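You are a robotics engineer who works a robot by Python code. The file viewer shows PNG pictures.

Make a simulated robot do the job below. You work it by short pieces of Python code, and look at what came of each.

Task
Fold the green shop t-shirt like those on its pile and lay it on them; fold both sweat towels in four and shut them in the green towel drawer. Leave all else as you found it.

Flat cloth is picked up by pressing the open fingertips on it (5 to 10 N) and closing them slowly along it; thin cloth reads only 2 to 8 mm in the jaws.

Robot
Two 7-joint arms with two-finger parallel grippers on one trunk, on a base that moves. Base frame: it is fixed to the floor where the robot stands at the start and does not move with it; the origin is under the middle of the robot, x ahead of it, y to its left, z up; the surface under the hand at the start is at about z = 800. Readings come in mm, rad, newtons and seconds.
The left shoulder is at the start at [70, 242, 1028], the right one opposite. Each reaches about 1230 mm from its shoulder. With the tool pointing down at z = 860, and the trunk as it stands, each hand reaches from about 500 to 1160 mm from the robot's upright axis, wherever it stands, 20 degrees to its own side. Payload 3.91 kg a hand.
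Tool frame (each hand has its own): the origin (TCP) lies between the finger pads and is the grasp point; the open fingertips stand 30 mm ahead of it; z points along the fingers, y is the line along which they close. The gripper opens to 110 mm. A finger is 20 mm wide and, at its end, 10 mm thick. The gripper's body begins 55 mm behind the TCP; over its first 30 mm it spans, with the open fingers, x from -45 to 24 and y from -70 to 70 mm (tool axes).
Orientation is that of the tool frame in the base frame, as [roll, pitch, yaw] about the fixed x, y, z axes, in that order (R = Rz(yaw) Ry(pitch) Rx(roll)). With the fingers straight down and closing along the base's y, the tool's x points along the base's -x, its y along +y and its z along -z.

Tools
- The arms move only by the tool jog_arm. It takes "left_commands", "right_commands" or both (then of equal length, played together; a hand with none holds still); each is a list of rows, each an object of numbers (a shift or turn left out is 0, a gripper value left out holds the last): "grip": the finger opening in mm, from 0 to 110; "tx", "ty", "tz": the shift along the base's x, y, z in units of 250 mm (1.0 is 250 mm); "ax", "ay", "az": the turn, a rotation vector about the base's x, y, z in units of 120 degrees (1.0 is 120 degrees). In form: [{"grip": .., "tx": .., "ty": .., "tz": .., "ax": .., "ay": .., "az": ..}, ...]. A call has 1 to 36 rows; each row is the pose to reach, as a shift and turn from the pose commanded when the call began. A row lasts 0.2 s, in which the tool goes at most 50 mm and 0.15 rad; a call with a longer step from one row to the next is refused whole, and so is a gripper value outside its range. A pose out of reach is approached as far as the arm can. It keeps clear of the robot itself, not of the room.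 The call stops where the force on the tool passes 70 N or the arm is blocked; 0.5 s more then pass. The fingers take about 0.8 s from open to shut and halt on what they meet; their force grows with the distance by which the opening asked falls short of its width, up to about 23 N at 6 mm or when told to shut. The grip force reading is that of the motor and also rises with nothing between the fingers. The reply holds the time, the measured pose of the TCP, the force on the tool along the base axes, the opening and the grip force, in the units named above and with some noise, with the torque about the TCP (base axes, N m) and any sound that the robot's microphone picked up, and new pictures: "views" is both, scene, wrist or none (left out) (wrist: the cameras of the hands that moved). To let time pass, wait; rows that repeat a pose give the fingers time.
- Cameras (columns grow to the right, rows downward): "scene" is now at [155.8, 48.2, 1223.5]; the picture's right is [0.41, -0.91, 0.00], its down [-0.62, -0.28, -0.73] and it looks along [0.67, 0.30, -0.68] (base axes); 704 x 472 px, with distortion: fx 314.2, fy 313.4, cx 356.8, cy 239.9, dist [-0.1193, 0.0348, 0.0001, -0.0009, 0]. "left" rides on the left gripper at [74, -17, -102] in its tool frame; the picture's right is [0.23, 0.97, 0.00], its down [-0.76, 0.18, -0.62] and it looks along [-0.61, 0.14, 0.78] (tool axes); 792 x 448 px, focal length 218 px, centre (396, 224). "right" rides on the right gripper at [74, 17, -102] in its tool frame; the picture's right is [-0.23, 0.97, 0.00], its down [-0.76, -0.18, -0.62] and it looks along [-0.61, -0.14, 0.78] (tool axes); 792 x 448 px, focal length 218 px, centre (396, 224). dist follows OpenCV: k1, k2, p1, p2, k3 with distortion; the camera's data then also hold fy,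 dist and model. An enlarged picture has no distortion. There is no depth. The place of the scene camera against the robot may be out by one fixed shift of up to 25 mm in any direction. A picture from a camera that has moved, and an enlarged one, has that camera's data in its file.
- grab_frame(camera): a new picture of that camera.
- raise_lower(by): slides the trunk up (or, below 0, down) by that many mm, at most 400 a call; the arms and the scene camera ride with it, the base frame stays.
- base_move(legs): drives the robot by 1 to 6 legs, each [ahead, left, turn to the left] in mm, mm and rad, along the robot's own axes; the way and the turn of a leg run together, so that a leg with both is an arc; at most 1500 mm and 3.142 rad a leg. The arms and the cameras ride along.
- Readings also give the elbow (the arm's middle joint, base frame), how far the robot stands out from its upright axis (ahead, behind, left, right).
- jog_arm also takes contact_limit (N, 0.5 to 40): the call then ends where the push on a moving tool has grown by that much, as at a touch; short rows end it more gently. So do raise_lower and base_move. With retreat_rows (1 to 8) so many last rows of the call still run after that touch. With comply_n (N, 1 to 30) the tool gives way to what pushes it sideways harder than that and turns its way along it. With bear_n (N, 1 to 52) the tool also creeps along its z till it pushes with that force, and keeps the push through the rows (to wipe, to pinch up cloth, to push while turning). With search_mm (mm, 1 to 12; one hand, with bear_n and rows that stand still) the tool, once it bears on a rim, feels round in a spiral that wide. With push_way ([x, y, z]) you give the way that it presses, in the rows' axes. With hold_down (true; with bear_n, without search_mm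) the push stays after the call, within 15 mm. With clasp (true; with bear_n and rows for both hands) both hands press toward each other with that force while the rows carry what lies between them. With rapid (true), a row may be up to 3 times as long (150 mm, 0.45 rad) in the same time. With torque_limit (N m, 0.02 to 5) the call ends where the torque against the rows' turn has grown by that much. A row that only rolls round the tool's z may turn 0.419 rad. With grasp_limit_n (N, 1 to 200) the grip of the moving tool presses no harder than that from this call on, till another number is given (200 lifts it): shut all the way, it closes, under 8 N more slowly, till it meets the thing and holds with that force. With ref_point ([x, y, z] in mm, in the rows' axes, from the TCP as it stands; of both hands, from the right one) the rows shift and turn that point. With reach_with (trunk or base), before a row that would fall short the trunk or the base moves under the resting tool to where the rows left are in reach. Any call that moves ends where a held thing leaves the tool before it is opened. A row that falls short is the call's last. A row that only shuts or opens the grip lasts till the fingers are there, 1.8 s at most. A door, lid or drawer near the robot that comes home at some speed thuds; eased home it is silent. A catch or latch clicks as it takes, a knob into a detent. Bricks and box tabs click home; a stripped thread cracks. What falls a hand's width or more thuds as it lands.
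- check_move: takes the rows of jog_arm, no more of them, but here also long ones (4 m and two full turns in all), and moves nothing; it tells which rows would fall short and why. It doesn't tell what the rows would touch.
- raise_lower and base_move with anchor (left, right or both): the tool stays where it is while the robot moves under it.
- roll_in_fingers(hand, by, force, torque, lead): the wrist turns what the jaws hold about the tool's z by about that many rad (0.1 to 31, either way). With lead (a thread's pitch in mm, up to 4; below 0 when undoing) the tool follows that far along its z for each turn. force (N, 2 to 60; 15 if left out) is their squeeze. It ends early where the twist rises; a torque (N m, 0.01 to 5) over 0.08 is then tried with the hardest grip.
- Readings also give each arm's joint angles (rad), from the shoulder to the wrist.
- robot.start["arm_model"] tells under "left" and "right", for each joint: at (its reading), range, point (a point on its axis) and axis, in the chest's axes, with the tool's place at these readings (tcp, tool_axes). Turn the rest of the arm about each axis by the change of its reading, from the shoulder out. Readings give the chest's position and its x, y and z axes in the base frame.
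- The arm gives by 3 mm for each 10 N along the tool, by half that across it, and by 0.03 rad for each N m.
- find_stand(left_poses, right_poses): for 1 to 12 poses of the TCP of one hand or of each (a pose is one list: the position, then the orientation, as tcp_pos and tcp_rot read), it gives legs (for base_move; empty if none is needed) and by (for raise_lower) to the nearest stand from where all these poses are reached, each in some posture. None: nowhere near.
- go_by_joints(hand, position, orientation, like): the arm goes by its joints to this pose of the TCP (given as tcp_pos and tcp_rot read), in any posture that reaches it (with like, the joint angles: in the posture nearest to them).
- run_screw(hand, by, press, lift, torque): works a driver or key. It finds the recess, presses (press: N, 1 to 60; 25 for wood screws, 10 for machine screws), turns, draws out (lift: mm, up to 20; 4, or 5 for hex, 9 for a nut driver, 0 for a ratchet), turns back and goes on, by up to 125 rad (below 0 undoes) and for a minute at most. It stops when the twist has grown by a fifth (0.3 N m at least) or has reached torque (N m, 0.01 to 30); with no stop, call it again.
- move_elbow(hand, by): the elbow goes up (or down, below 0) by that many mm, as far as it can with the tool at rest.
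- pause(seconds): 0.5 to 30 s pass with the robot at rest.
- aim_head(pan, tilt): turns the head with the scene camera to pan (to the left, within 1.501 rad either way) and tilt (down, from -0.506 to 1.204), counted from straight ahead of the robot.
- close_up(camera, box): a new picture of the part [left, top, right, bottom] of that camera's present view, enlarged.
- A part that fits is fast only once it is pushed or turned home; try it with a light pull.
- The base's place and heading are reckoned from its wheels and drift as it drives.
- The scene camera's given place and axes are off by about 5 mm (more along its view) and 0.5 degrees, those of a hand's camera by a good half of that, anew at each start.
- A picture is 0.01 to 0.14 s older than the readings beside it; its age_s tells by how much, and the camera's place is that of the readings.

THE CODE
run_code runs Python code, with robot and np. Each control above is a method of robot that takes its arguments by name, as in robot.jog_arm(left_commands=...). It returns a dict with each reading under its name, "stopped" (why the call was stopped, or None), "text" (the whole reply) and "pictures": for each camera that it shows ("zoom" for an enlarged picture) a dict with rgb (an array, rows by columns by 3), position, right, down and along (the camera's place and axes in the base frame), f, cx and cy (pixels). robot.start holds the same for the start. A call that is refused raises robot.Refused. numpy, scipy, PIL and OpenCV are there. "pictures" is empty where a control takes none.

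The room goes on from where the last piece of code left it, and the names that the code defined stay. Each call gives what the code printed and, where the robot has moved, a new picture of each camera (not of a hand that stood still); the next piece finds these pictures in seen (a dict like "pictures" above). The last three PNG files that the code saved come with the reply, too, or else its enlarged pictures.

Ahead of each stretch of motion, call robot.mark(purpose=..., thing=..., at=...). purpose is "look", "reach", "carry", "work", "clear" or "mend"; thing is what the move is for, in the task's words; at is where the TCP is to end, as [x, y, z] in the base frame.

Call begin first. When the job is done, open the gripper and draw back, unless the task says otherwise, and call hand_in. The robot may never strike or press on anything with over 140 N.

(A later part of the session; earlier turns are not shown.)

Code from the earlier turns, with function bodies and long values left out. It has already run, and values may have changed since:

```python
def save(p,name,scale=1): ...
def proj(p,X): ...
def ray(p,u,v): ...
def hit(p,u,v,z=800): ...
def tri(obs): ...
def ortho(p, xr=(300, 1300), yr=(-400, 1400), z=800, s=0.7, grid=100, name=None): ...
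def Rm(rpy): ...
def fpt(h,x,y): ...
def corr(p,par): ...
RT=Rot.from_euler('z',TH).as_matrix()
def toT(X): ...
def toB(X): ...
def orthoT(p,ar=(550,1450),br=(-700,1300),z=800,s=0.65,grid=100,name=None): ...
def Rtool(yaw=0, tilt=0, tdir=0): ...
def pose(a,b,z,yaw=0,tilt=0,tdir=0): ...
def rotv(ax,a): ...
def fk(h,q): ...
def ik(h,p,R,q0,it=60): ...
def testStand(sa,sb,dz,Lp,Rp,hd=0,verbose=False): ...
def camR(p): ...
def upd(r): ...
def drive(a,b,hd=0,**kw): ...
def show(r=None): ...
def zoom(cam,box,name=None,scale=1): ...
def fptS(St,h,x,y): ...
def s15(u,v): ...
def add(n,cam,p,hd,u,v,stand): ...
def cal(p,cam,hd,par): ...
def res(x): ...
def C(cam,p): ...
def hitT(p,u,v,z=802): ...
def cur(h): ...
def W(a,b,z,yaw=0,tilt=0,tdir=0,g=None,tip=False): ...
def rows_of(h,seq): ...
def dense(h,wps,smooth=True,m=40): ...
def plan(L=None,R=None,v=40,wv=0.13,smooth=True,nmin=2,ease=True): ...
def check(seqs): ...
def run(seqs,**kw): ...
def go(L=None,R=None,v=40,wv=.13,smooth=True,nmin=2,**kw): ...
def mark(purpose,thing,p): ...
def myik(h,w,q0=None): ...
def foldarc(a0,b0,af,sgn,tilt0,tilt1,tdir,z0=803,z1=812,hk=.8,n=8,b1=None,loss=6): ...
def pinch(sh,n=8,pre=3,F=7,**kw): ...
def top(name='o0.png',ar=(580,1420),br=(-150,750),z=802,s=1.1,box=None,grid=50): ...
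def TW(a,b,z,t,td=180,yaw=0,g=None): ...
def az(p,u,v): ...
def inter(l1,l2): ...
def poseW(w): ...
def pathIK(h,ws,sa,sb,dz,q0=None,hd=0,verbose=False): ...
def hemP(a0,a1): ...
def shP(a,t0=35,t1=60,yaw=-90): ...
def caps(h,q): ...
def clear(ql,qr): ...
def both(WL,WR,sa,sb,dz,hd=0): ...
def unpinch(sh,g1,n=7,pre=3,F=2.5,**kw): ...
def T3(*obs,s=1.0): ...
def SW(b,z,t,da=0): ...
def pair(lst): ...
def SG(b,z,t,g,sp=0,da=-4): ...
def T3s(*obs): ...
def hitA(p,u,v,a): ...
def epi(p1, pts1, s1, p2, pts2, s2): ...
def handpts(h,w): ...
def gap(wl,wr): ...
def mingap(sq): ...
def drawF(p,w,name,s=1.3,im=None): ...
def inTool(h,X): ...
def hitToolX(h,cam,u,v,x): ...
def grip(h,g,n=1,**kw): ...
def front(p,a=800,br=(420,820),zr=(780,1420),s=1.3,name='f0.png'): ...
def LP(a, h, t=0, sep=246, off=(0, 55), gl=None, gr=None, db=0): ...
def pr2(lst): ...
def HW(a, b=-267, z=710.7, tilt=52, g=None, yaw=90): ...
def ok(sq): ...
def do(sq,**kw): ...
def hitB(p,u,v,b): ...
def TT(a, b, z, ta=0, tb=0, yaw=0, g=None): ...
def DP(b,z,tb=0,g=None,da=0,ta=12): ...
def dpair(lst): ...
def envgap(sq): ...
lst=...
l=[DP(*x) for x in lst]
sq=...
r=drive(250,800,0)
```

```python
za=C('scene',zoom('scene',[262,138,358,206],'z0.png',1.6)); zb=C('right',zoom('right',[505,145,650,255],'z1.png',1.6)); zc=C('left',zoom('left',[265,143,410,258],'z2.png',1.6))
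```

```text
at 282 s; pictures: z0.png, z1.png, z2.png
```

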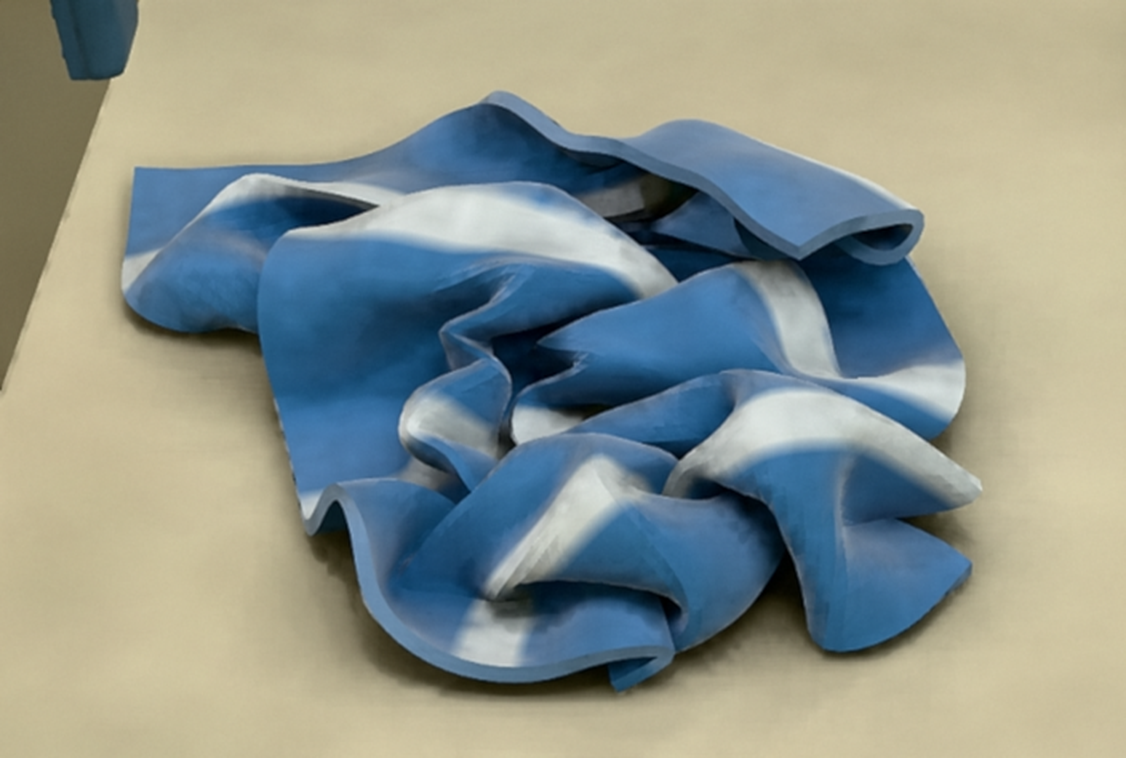

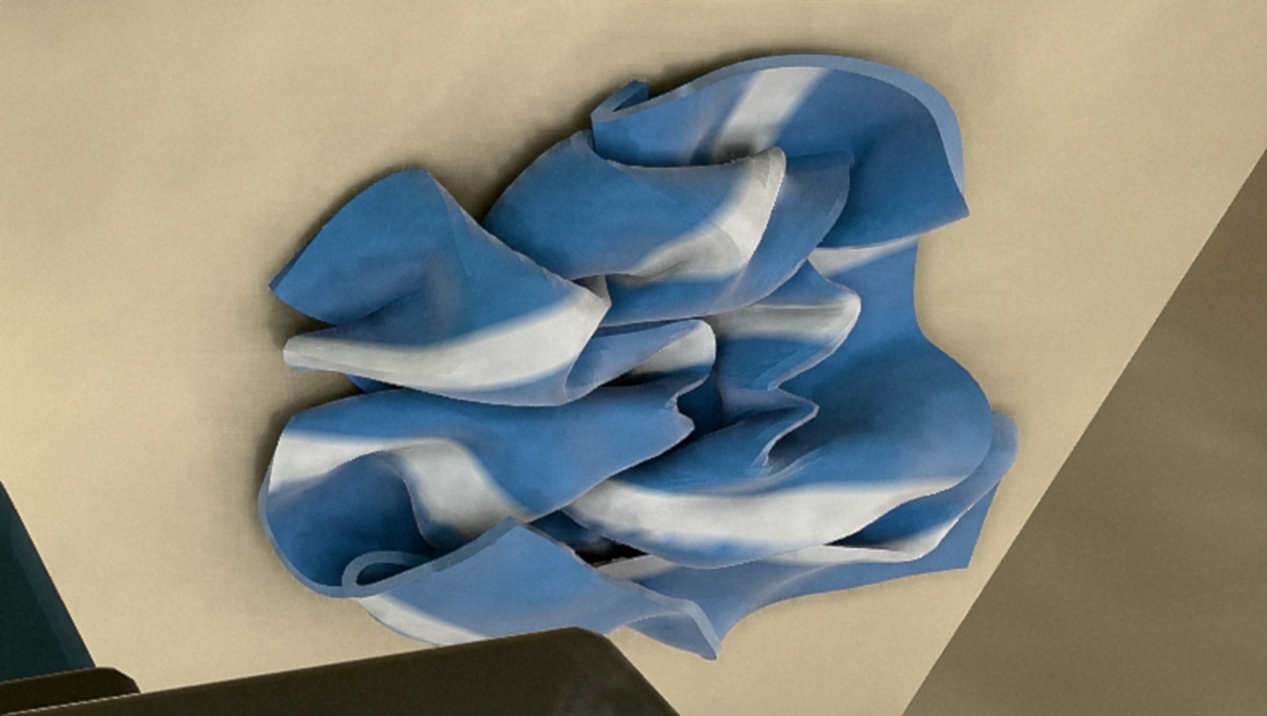

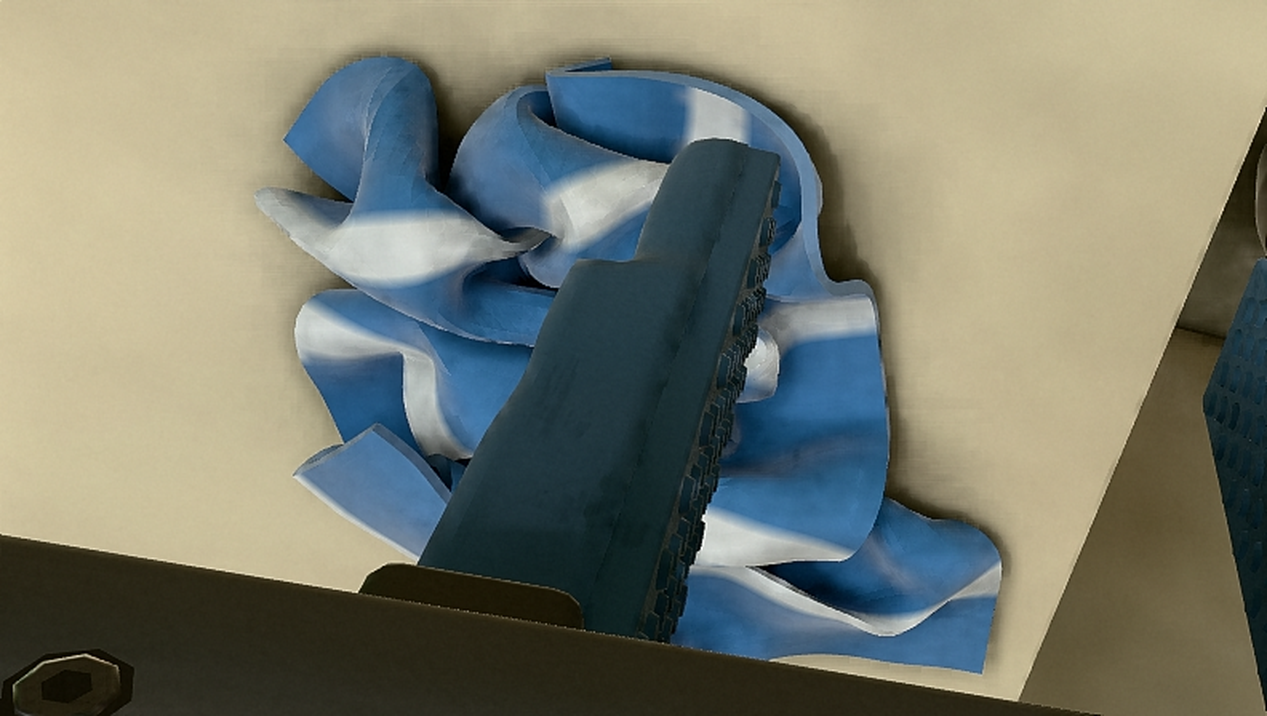

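```python
def T3b(a=None,b=None,c=None):
    return T3(*[(p,)+x for p,x in((za,a),(zb,b),(zc,c)) if x],s=1.6)
print('K1',T3b((135,168),(967,567),(982,673)))
print('K2',T3b((800,247),(512,524),(376,428)))
print('K2 long-edge fold',T3b((922,215),(346,592),(294,474)))
print('K3',T3b((970,566),(273,288),(286,140)))
print('K4',T3b((620,690),(640,81),(610,59)))
print('short edge peak',T3b((495,96),(712,657)))
print('short edge')
epi(za,[(745,215),(700,180),(620,145),(560,130)],1.6,zb,[(512,524),(560,548),(600,575),(650,597),(700,610),(712,657)],1.6)
epi(za,[(200,167),(300,165),(360,157),(430,125)],1.6,zb,[(967,567),(880,582),(800,598),(745,618),(716,657)],1.6)
print('stripe ridge',T3b((250,176),(915,560),(888,634)),'K1 long edge at stripe',T3b((123,262),None,(997,595)),T3b((122,288),None,(1001,565)))
print('under K2',T3b((790,262),None,(430,456)))
sF=C('scene',seen['scene']); print('table corners',hitT(sF,206,331,800),hitT(sF,273,130,800))
```

```text
K1 (array([1246.4, 1063.6,  802.9]), [1.0, 0.4, 0.6])
K2 (array([1129.1,  850.8,  865.9]), [0.3, 0.2, 0.5])
K2 long-edge fold (array([1166.9,  819.5,  848.5]), [0.7, 1.1, 0.9])
K3 (array([1076.5,  804.6,  801.6]), [0.3, 0.5, 0.7])
K4 (array([1028.3,  896.7,  800.3]), [0.9, 0.5, 0.6])
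short edge peak (array([1224.5,  946. ,  845.6]), [0.6, 0.6])
short edge
(745, 215) [1141.1  866.3  867.3] 0.1
(700, 180) [1152.6  879.   869.7] 0.1
(620, 145) [1169.1  902.3  868.7] 0.1
(560, 130) [1185.3  921.3  861.6] 0.2
(200, 167) [1259.1 1047.2  793.4] 0.0
(300, 165) [1254.5 1015.   798.8] 1.3
(360, 157) [1227.1  989.1  822.5] 2.0
(430, 125) [1159.7  951.4  881. ] 0.1
stripe ridge (array([1214.6, 1019.4,  824.1]), [0.8, 0.9, 0.3]) K1 long edge at stripe (array([1210.8, 1061.4,  794.8]), [0.3, 0.3]) (array([1190. , 1057. ,  801.2]), [0.3, 0.3])
under K2 (array([1159.4,  857.1,  837.5]), [0.2, 0.2])
table corners [ 631.8 1092.4  800. ] [1386.6 1082.   800. ]
at 282 s; pictures: none, as the robot has not moved
```

```python
nd=-40; n=np.array([np.cos(np.radians(nd)),np.sin(np.radians(nd)),0]); E0=np.array([1138,861.6,865.])
zt=n*np.sin(np.radians(52))+np.array([0,0,-np.cos(np.radians(52))])
wr=TW(*(E0+19*n+[0,0,-5]),52,nd,50,g=30); wr0=(wr[0]-45*zt+[0,0,8],wr[1],34)
wl=TW(1214,1045,803,0,0,-90,g=40); wl0=TW(1213,1045,850,0,0,-90,g=40)
print((RT.T@wr[1].as_matrix()).round(2),gap(wl,wr),gap(wl0,wr0),handpts('right',wr)[:,2].min())
drawF(za,wr,'z0.png',1.6,drawF(za,wl,'z0.png',1.6)); 
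sq=plan(L=[TW(1120,1040,980,0,0,-55,g=42),wl0],R=[TW(1010,810,1010,30,nd,30,g=36),wr0],v=38); print(mingap(sq))
mark('reach','blue sweat towel, two corners',wr)
r=do(sq); show(r)
zc2=C('left',zoom('left',[250,60,560,280],'z1.png',1.3)); zb2=C('right',zoom('right',[270,60,550,260],'z2.png',1.3))
```

```text
[[-0.64 -0.47  0.6 ]
 [-0.77  0.4  -0.51]
 [-0.   -0.79 -0.62]] 66 66 840.2997311598319
66
["left joints allow a turn about the tool's z of: [1.92, -4.014]", "right joints allow a turn about the tool's z of: [3.491, -3.84]"]
left T [1213.1 1045.1  880.2] F [-0.1 -0.1 -0.2] w 41.9 gf 0.1 q [1.48, 0.55, -1.76, 1.16, 1.59, -1.32, -0.96] elb [ 781.7 1287.5 1205. ]
right T [1107.4  887.3  913.5] F [-0.1  0.1  0.1] w 34.9 gf 0.2 q [1.64, 0.06, -2.08, 1.46, 0.93, -1.61, 0.68] elb [ 854.   555.2 1272. ]
robot [238.6 785.2] 0.012 chest z 1253.5 t 286.0
at 286 s; pictures: scene, right, left, z0.png, z1.png, z2.png
```

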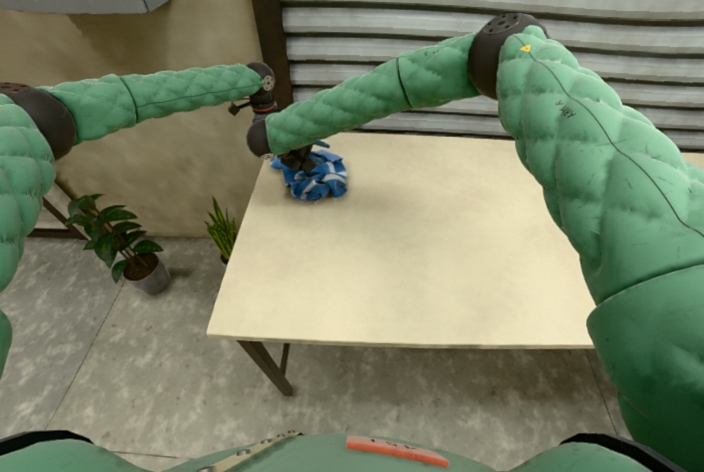

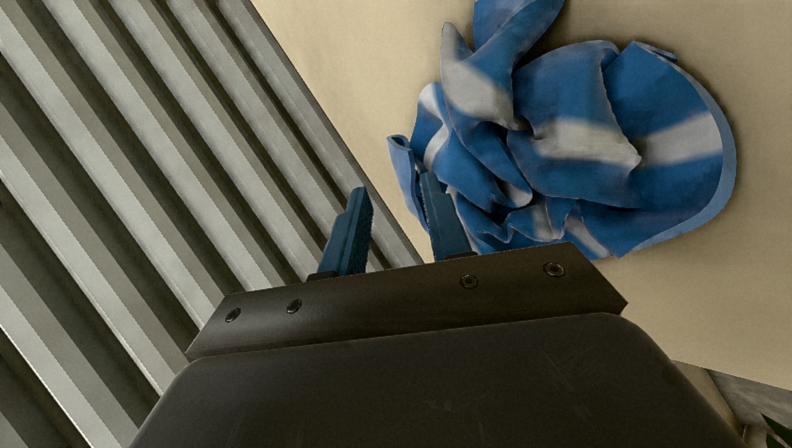

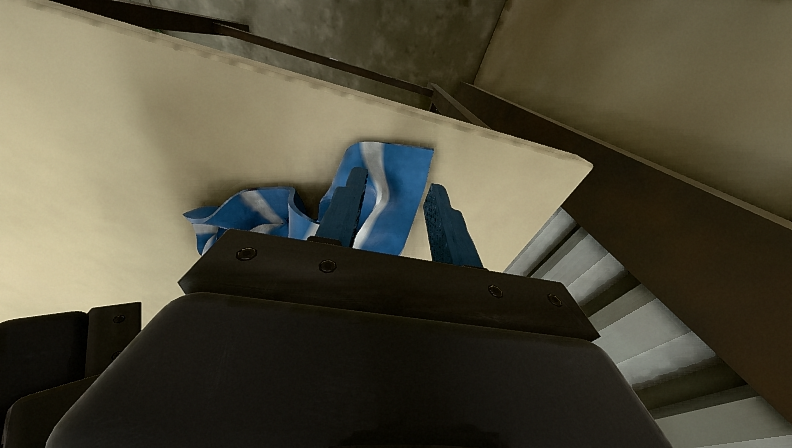

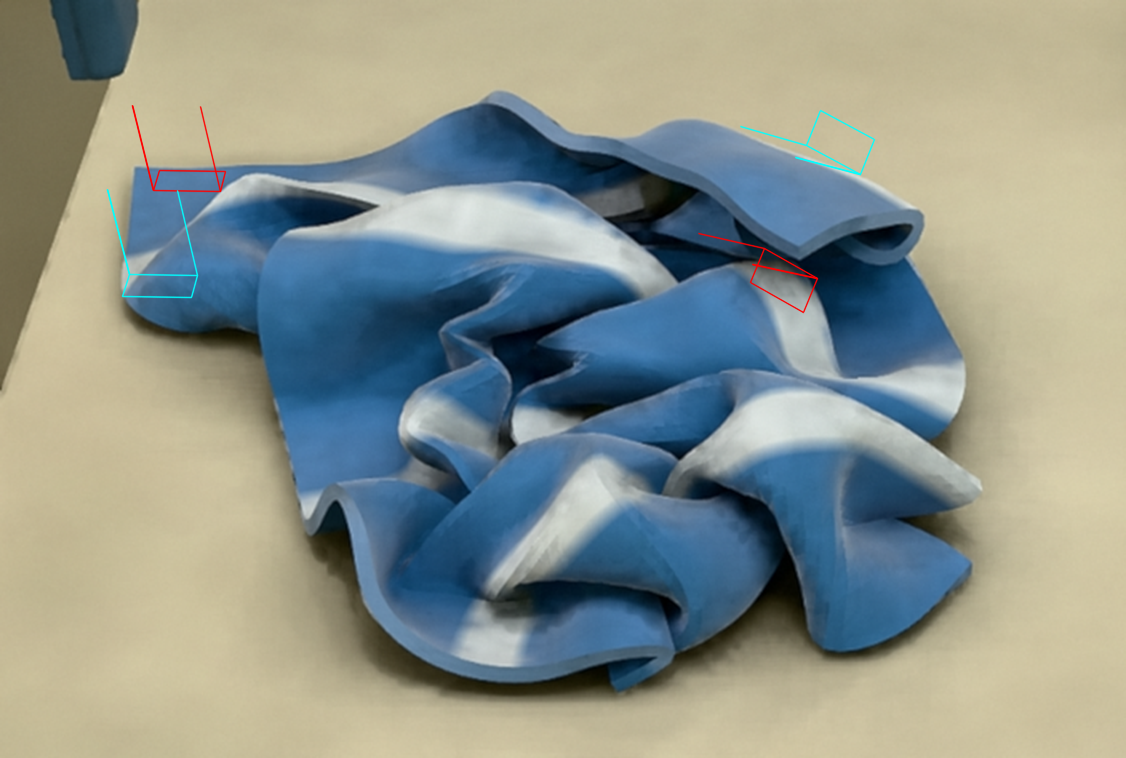

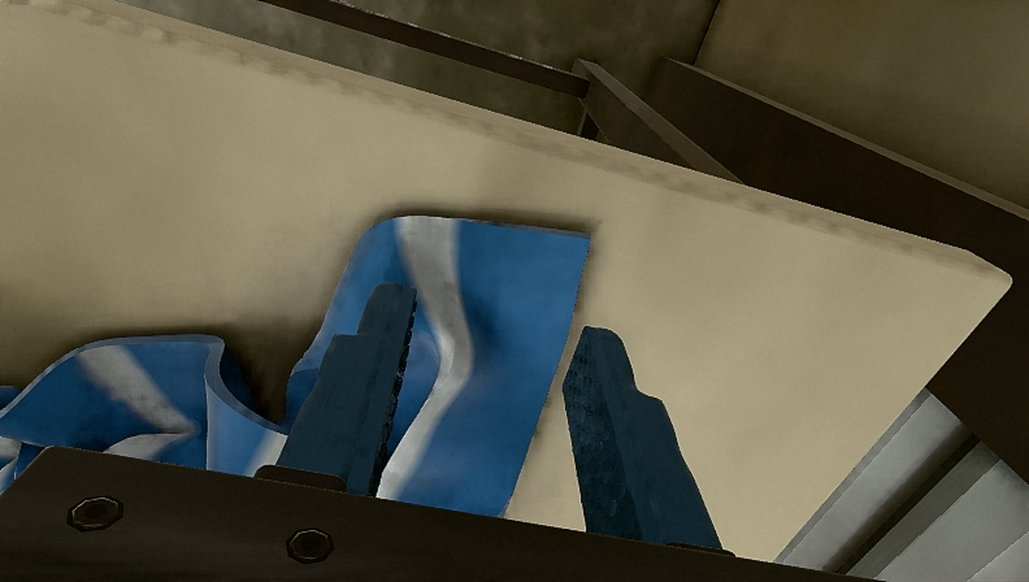

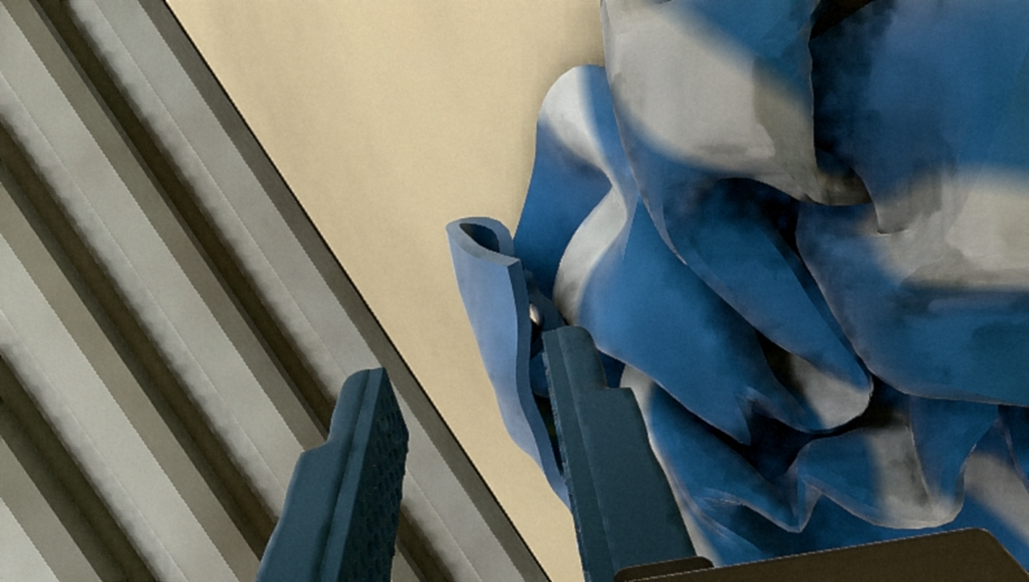

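```python
K2=T3s((za,800,247,1.6),(zb2,515,263,1.3)); print(K2,'K1',hitT(zc2,590/1.3,238/1.3,803.4),hitT(zc2,510/1.3,505/1.3,803.4),hitT(zc2,400/1.3,218/1.3,804))
M=RT.T@wr[1].as_matrix()
for X in (K2[0],[1141.1,866.3,867.3],[1152.6,879,869.7],[1166.9,819.5,848.5],[1159.4,857.1,837.5]): print(((np.array(X)-wr[0])@M).round(1))
print('fold below',T3s((za,770,268,1.6),(zb2,560,290,1.3)))
drawF(zb2,wr,'z0.png'); drawF(zc2,wl,'z1.png')
```

```text
(array([1131.9,  851.1,  862.3]), [1.4, 1.4]) K1 [1240.5 1063.   803.4] [1245.5  941.9  803.4] [1181.6 1055.7  804. ]
[12.   8.6 15.2]
[-5.6  6.3 10. ]
[-22.7   4.1   9.1]
[13.7 -9.5 60.9]
[-10.3  17.6  44.1]
fold below (array([1143.4,  860.9,  846.4]), [1.3, 1.3])
at 286 s; pictures: z0.png, z1.png
```

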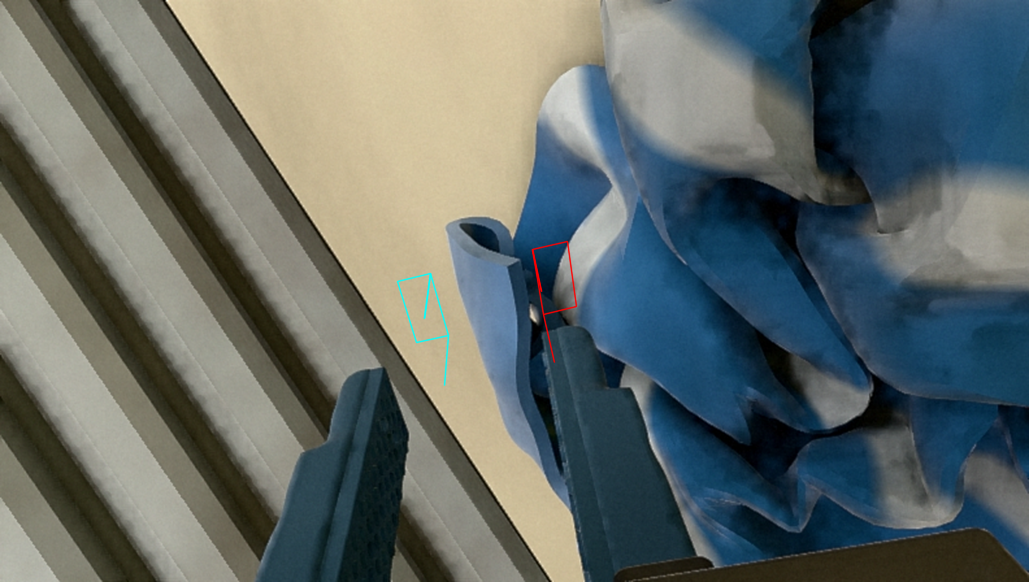

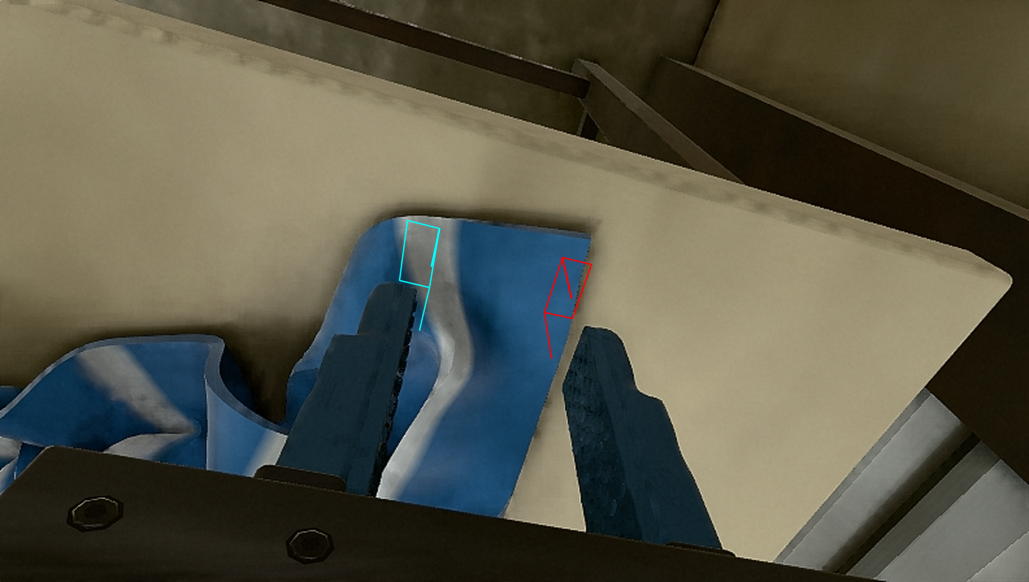

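```python
wr=(wr[0]+M@np.array([0,2.5,2.5]),wr[1],30)
sq=plan(L=[TW(1210,1044,832,0,0,-90,g=40),TW(1209,1044,811,0,0,-90,g=40)],R=[(wr[0]-28*zt,wr[1],30),wr],v=14)
r=do(sq); show(r)
zb2=C('right',zoom('right',[320,120,480,230],'z0.png',1.2))
```

```text
["left joints allow a turn about the tool's z of: [1.92, -4.014]", "right joints allow a turn about the tool's z of: [3.316, -3.665]"]
left T [1209.1 1044.6  841.1] F [-0.1 -0.2  0. ] w 41.9 gf 0.0 q [1.44, 0.54, -1.76, 1.15, 1.56, -1.28, -0.96] elb [ 779.5 1284.  1182. ]
right T [1135.3  864.3  875. ] F [-0.8  0.1  0.2] w 31.7 gf 0.1 q [1.59, 0.07, -2.1, 1.39, 0.88, -1.55, 0.66] elb [ 853.7  548.  1245. ]
robot [238.6 785.1] 0.012 chest z 1253.6 t 287.6
at 288 s; pictures: scene, right, left, z0.png
```

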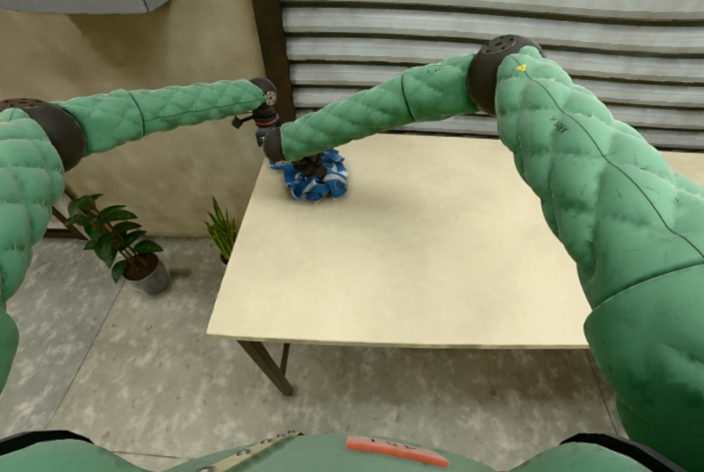

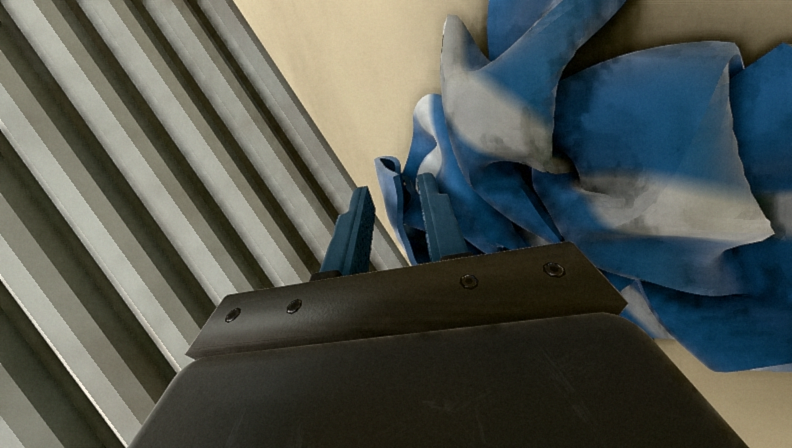

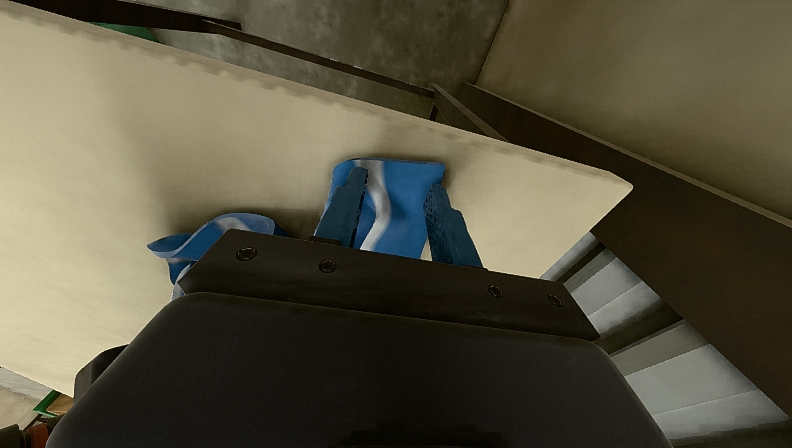

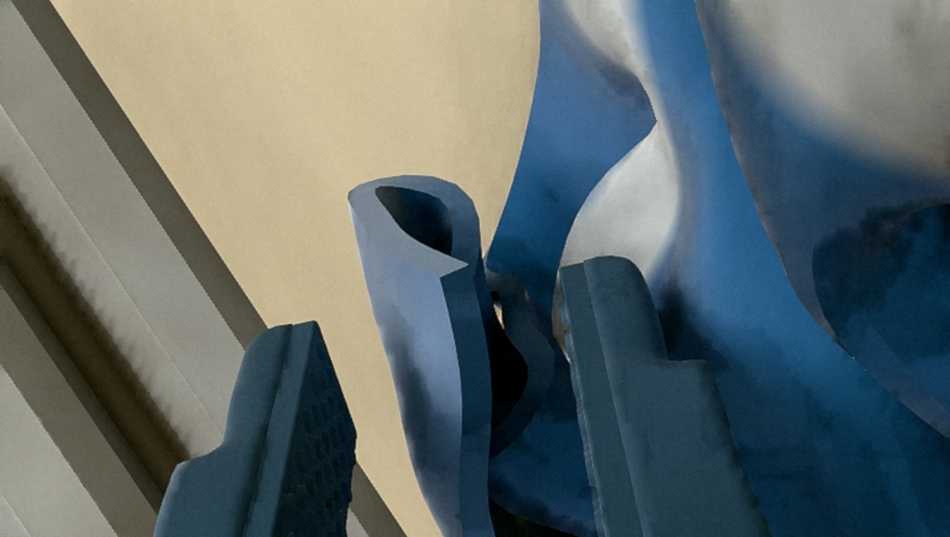

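```python
for x in (10,13,18): print(x,hitToolX('right',zb2,455/1.2,270/1.2,x))
for x in (10,0,-10): print('edge',x,hitToolX('right',zb2,475/1.2,360/1.2,x),hitToolX('right',zb2,477/1.2,450/1.2,x))
print('tips',hitToolX('right',zb2,560/1.2,266/1.2,10),hitToolX('right',zb2,315/1.2,322/1.2,10))
print('expected',inTool('right',K2[0]),proj(zb2,toB(K2[0]))*1.2)
```

```text
10 [10.   3.6 33.2]
13 [13.   4.3 26.9]
18 [18.   5.5 16.4]
edge 10 [10.   6.   8.4] [10.   5.9 -9.9]
edge 0 [ 0.   4.  25.4] [0.  3.9 4.3]
edge -10 [-10.    2.   42.5] [-10.    1.9  18.5]
tips [10.  17.8 27.5] [ 10.  -15.9  27. ]
expected [12.2  6.4 12.5] [473.83148768 326.19809834]
at 288 s; pictures: none, as the robot has not moved
```

```python
for X in ([1166.9,819.5,848.5],K2[0],[1129.1,850.8,865.9],[1141.1,866.3,867.3],[1152.6,879,869.7]): print(inTool('right',X),(proj(zb2,toB(X))*1.2).round())
zs_=C('scene',zoom('scene',[285,140,360,195],'z1.png',1.3))
print((proj(zs_,toB([1166.9,819.5,848.5]))*1.3).round(),(proj(zs_,toB([1129.1,850.8,865.9]))*1.3).round())
```

```text
[ 13.9 -11.7  58.1] [353. 197.]
[12.2  6.4 12.5] [474. 326.]
[14.2  4.8  8.7] [457. 330.]
[-5.3  4.1  7.2] [488. 470.]
[-22.5   1.7   6.2] [498. 575.]
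[687. 208.] [563. 241.]
at 288 s; pictures: z1.png
```

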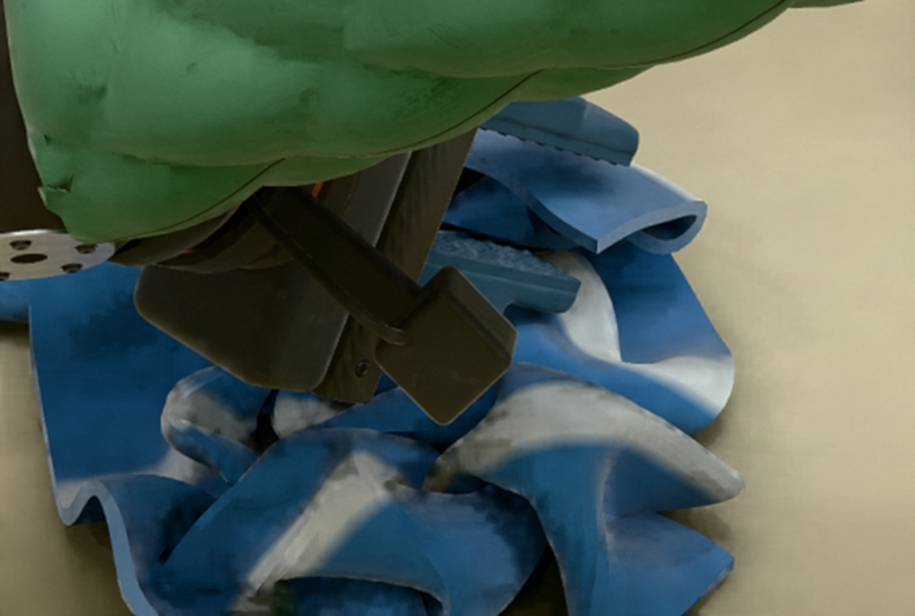

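```python
K=T3s((zs_,598,245,1.3),(zb2,455,270,1.2)); Lq=T3s((zs_,706,205,1.3),(zb2,350,192,1.2)); print(K,inTool('right',K[0]),Lq,inTool('right',Lq[0]))
Eq=epi(zs_,[(560,222),(530,198),(500,172)],1.3,zb2,[(455,270),(470,330),(476,400),(475,480),(480,537)],1.2); print([inTool('right',x) for x in Eq])
print('finger tips',inTool('right',T3s((zs_,578,283,1.3),(zb2,560,266,1.2))[0]),inTool('right',T3s((zs_,633,165,1.3),(zb2,315,322,1.2))[0]))
```

```text
(array([1141.5,  842.4,  855.1]), [0.2, 0.2]) [12.7  4.2 27.1] (array([1176.7,  815.1,  842.9]), [0.7, 0.7]) [ 10.9 -13.6  69.7]
(560, 222) [1149.7  853.1  856.3] 0.2
(530, 198) [1155.8  861.5  859.4] 0.5
(500, 172) [1163.6  870.   861.9] 0.2
[array([-0.8,  3.5, 25.9]), array([-11.1,   1.5,  23.4]), array([-22.7,  -0.9,  22.2])]
finger tips [ 5.6 17.5 35.7] [  6.1 -18.   36.2]
at 288 s; pictures: none, as the robot has not moved
```

```python
p,R,g=cur('right')
r=do({'right':[(p+M@np.array([0,-4,5]),R,28),(p+M@np.array([0,-5,13]),R,26)]}); show(r)
zb2=C('right',zoom('right',[320,120,480,230],'z0.png',1.2)); zs_=C('scene',zoom('scene',[305,145,355,180],'z1.png',1.3))
```

```text
["right joints allow a turn about the tool's z of: [3.316, -3.665]"]
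left T [1209.2 1044.5  841.3] F [ 0.  -0.3  0.2] w 41.9 gf 0.1 q [1.44, 0.54, -1.76, 1.15, 1.56, -1.28, -0.96] elb [ 779.8 1285.  1182. ]
right T [1145.2  856.   871. ] F [-0.2 -0.   0.5] w 25.6 gf 0.1 q [1.59, 0.07, -2.12, 1.37, 0.88, -1.52, 0.65] elb [ 854.1  545.7 1245. ]
robot [238.6 785.1] 0.012 chest z 1252.6 t 288.5
at 289 s; pictures: scene, right, z0.png, z1.png
```

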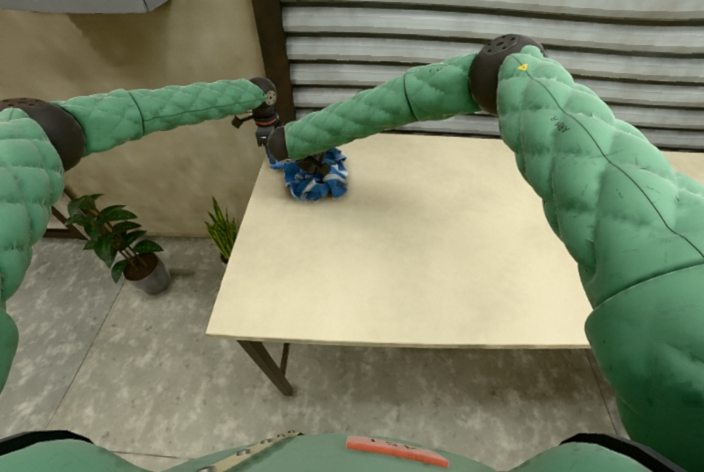

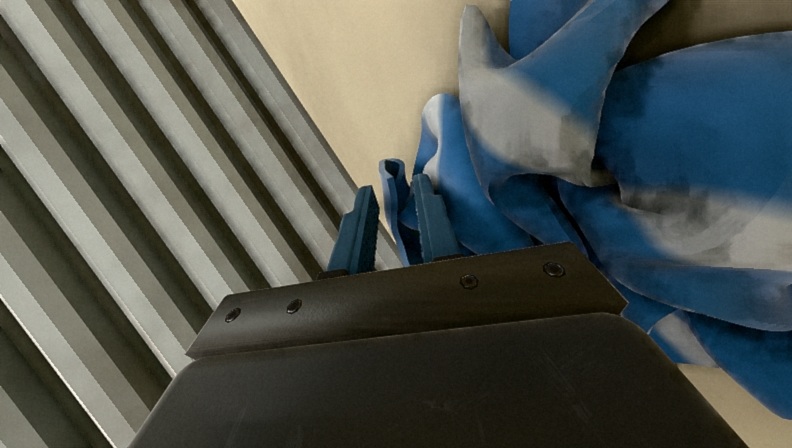

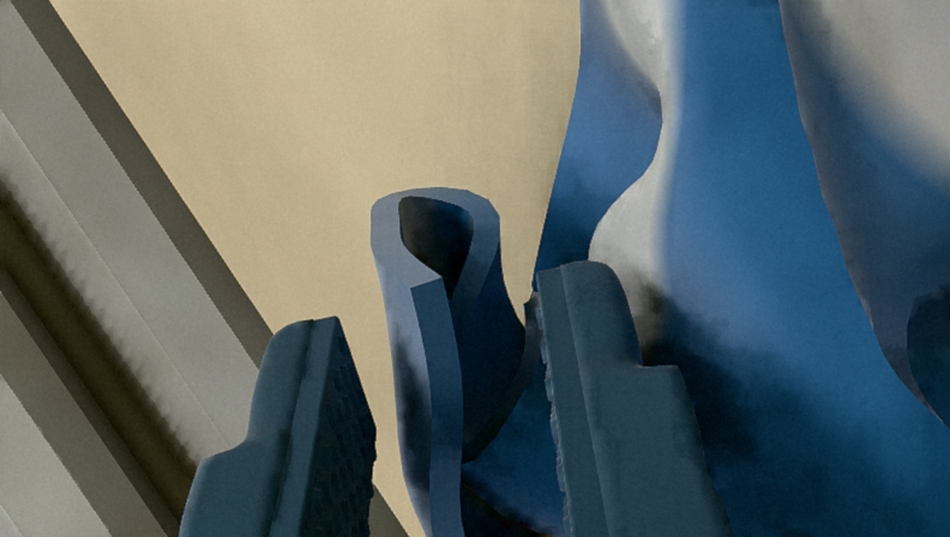

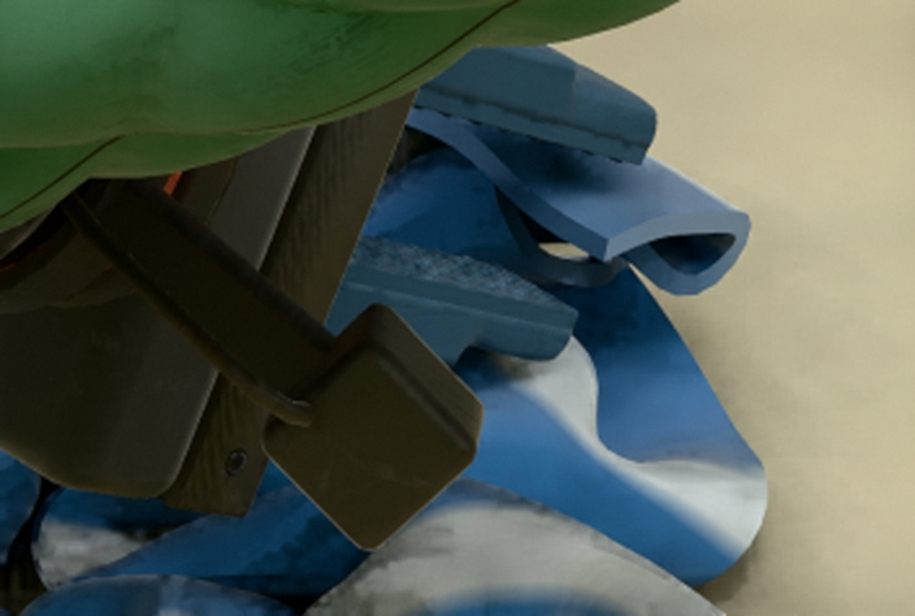

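```python
mark('work','blue sweat towel: take two corners',cur('right'))
r=grip('right',0,n=2)
r=pinch({'left':(0,0)},pre=4,F=7,n=7); show(r)
z=zoom('scene',[305,145,355,180],'z0.png',1.2);z=zoom('left',[300,90,520,240],'z1.png')
```

```text
["right joints allow a turn about the tool's z of: [3.316, -3.665]"]
["left joints allow a turn about the tool's z of: [1.92, -4.014]"]
left T [1209.3 1044.   834.8] F [ 0.1 -0.3  6. ] w 6.7 gf 9.9 q [1.42, 0.54, -1.75, 1.14, 1.55, -1.28, -0.96] elb [ 779.8 1281.8 1176. ]
right T [1145.6  855.8  870.8] F [-0.4  0.1  0.3] w 2.9 gf 22.9 q [1.59, 0.07, -2.12, 1.37, 0.89, -1.52, 0.65] elb [ 854.4  546.7 1244. ]
robot [238.6 785.1] 0.012 chest z 1252.6 t 299.0
at 299 s; pictures: scene, right, left, z0.png, z1.png
```

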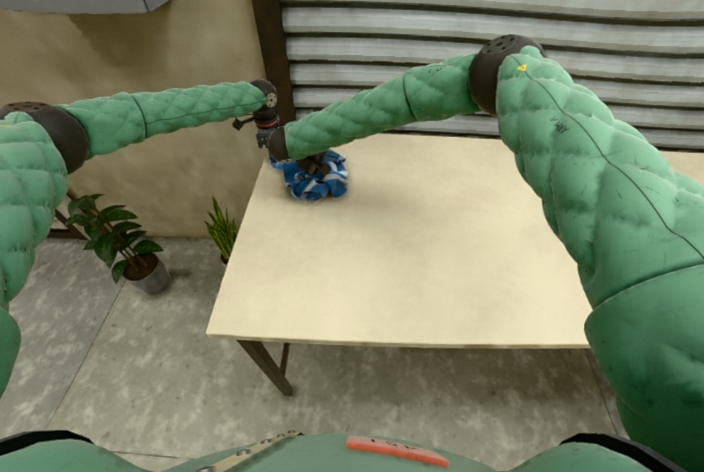

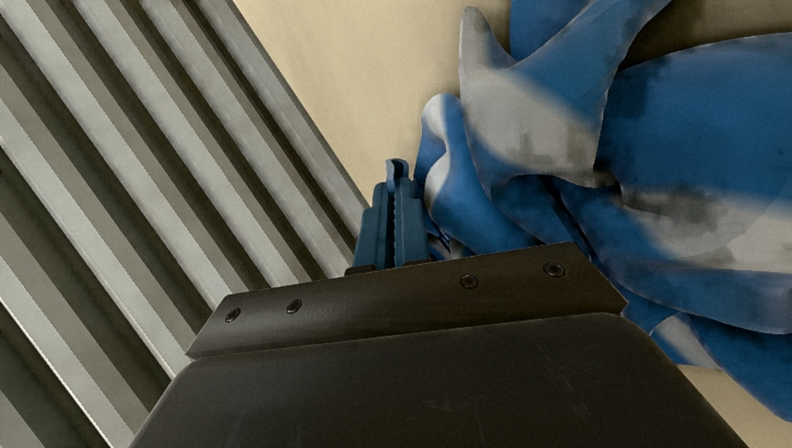

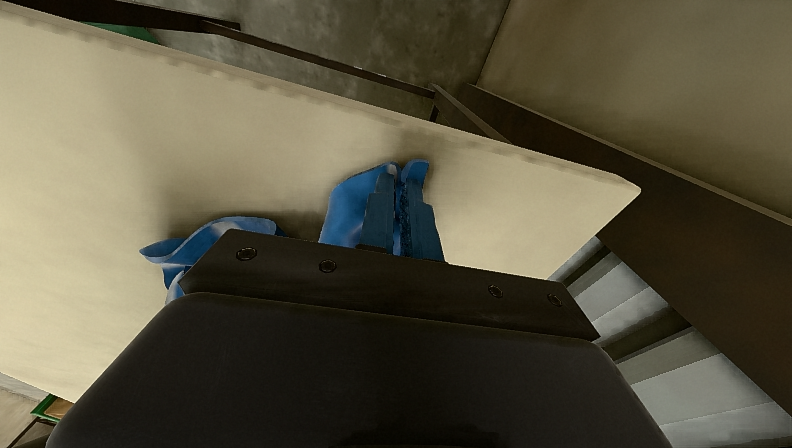

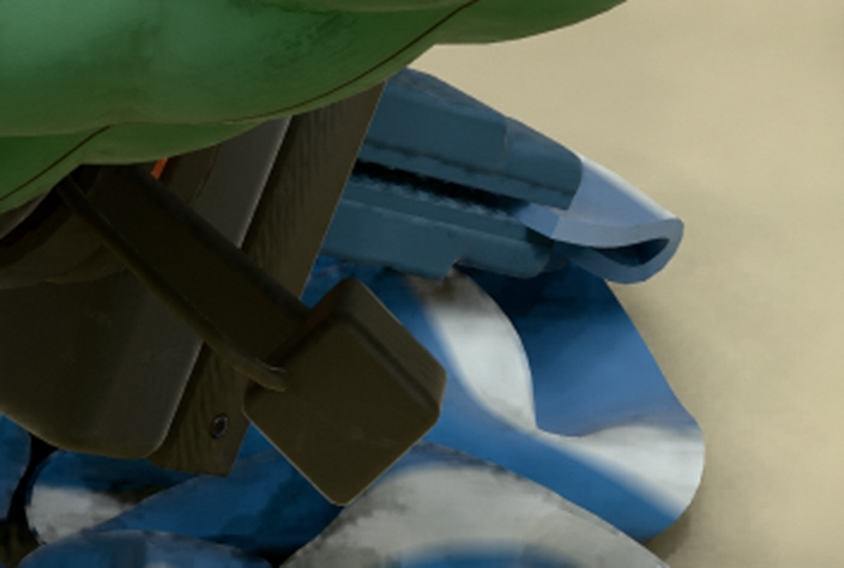

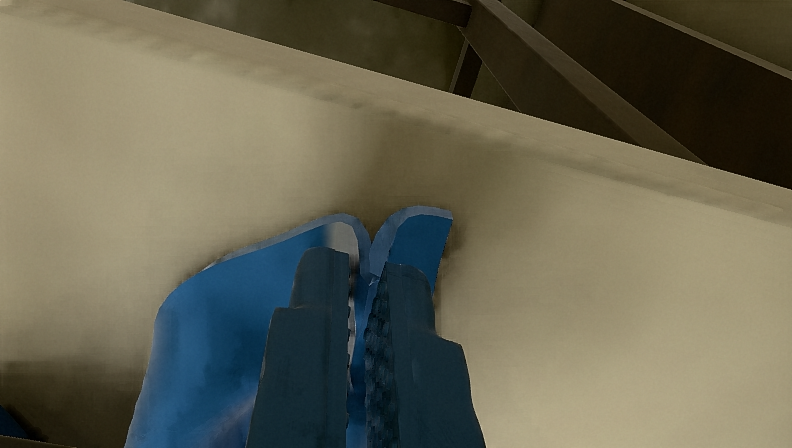

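```python
sq=plan(L=[TW(1195,1030,890,0,0,-90),TW(1130,975,1100,0,0,-90),TW(1040,900,1343,0,0,-90)],R=[TW(1160,825,935,40,-35,58),TW(1115,760,1147,18,-20,76),TW(1040,674,1390,0,0,90)],v=34)
print(mingap(sq),[round(float(np.linalg.norm(a[0]-b[0]))) for a,b in zip(sq['left'],sq['right'])])
mark('carry','blue sweat towel: lift and spread',sq['left'][-1])
r=do(sq); show(r)
```

```text
64 [202, 203, 203, 204, 206, 208, 210, 212, 214, 216, 218, 220, 222, 223, 225, 227, 228, 229, 230, 231]
["left joints allow a turn about the tool's z of: [2.443, -4.014]", "right joints allow a turn about the tool's z of: [4.014, -2.443]"]
left T [1039.2  900.2 1369.9] F [ 0.1 -0.3 -0.5] w 4.8 gf 5.4 q [1.96, 0.56, -1.53, 1.56, 1.89, -1.81, -0.55] elb [ 744.  1294.4 1437. ]
right T [1039.2  674.1 1421.2] F [-0.5 -0.2 -0.2] w 2.9 gf 23.0 q [2.06, 0.57, -1.59, 1.51, 1.96, -1.83, -0.56] elb [ 734.7  289.  1477. ]
robot [238.6 785.1] 0.012 chest z 1253.4 t 304.0
at 304 s; pictures: scene, right, left
```

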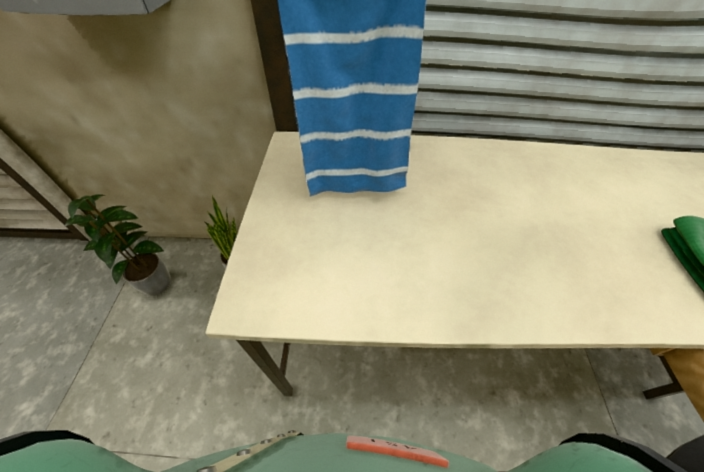

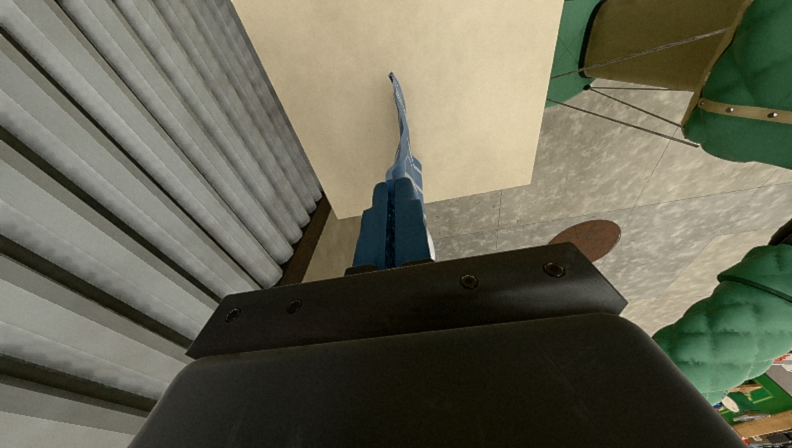

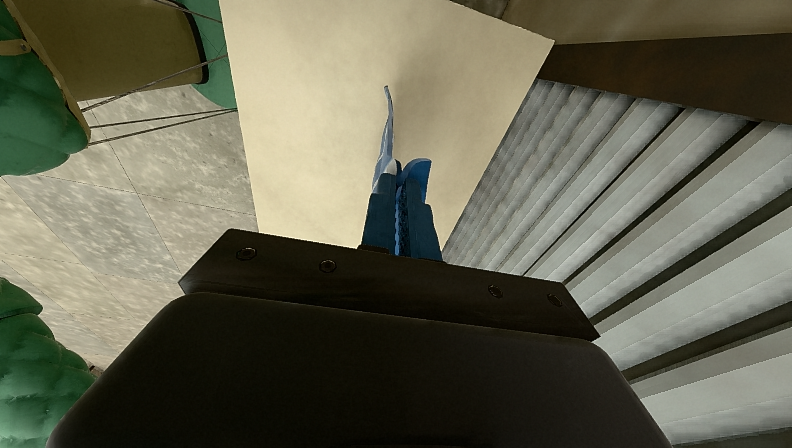

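```python
sF=C('scene',seen['scene']); pr=C('right',seen['right']); pl=C('left',seen['left'])
print('bottom right',T3((sF,406,186),(pr,391,73)),'bottom left',T3((sF,309,195),(pl,386,86)))
front(sF,a=1040,br=(600,980),zr=(780,1300))
z=zoom('left',[330,120,480,230],'z1.png')
mark('carry','blue sweat towel: lay out on the table',TW(700,380,1000,0))
r=drive(170,262,0); show(r)
```

```text
bottom right (array([1042.9,  641.3,  852.3]), [2.4, 2.4]) bottom left (array([1012.8,  903.4,  841.2]), [1.7, 1.7])
left T [ 975.6  387.7 1370. ] F [-0.2 -0.3 -0.3] w 4.8 gf 5.2 q [1.96, 0.56, -1.53, 1.56, 1.89, -1.81, -0.55] elb [ 681.4  783.  1437. ]
right T [ 975.   161.4 1420.7] F [-0.5  0.2 -0.8] w 2.9 gf 23.0 q [2.06, 0.57, -1.59, 1.51, 1.96, -1.82, -0.56] elb [ 669.3 -221.5 1477. ]
robot [181.7 278.6] 0.01 chest z 1253.4 t 311.3
at 312 s; pictures: scene, right, left, f0.png, z1.png
```

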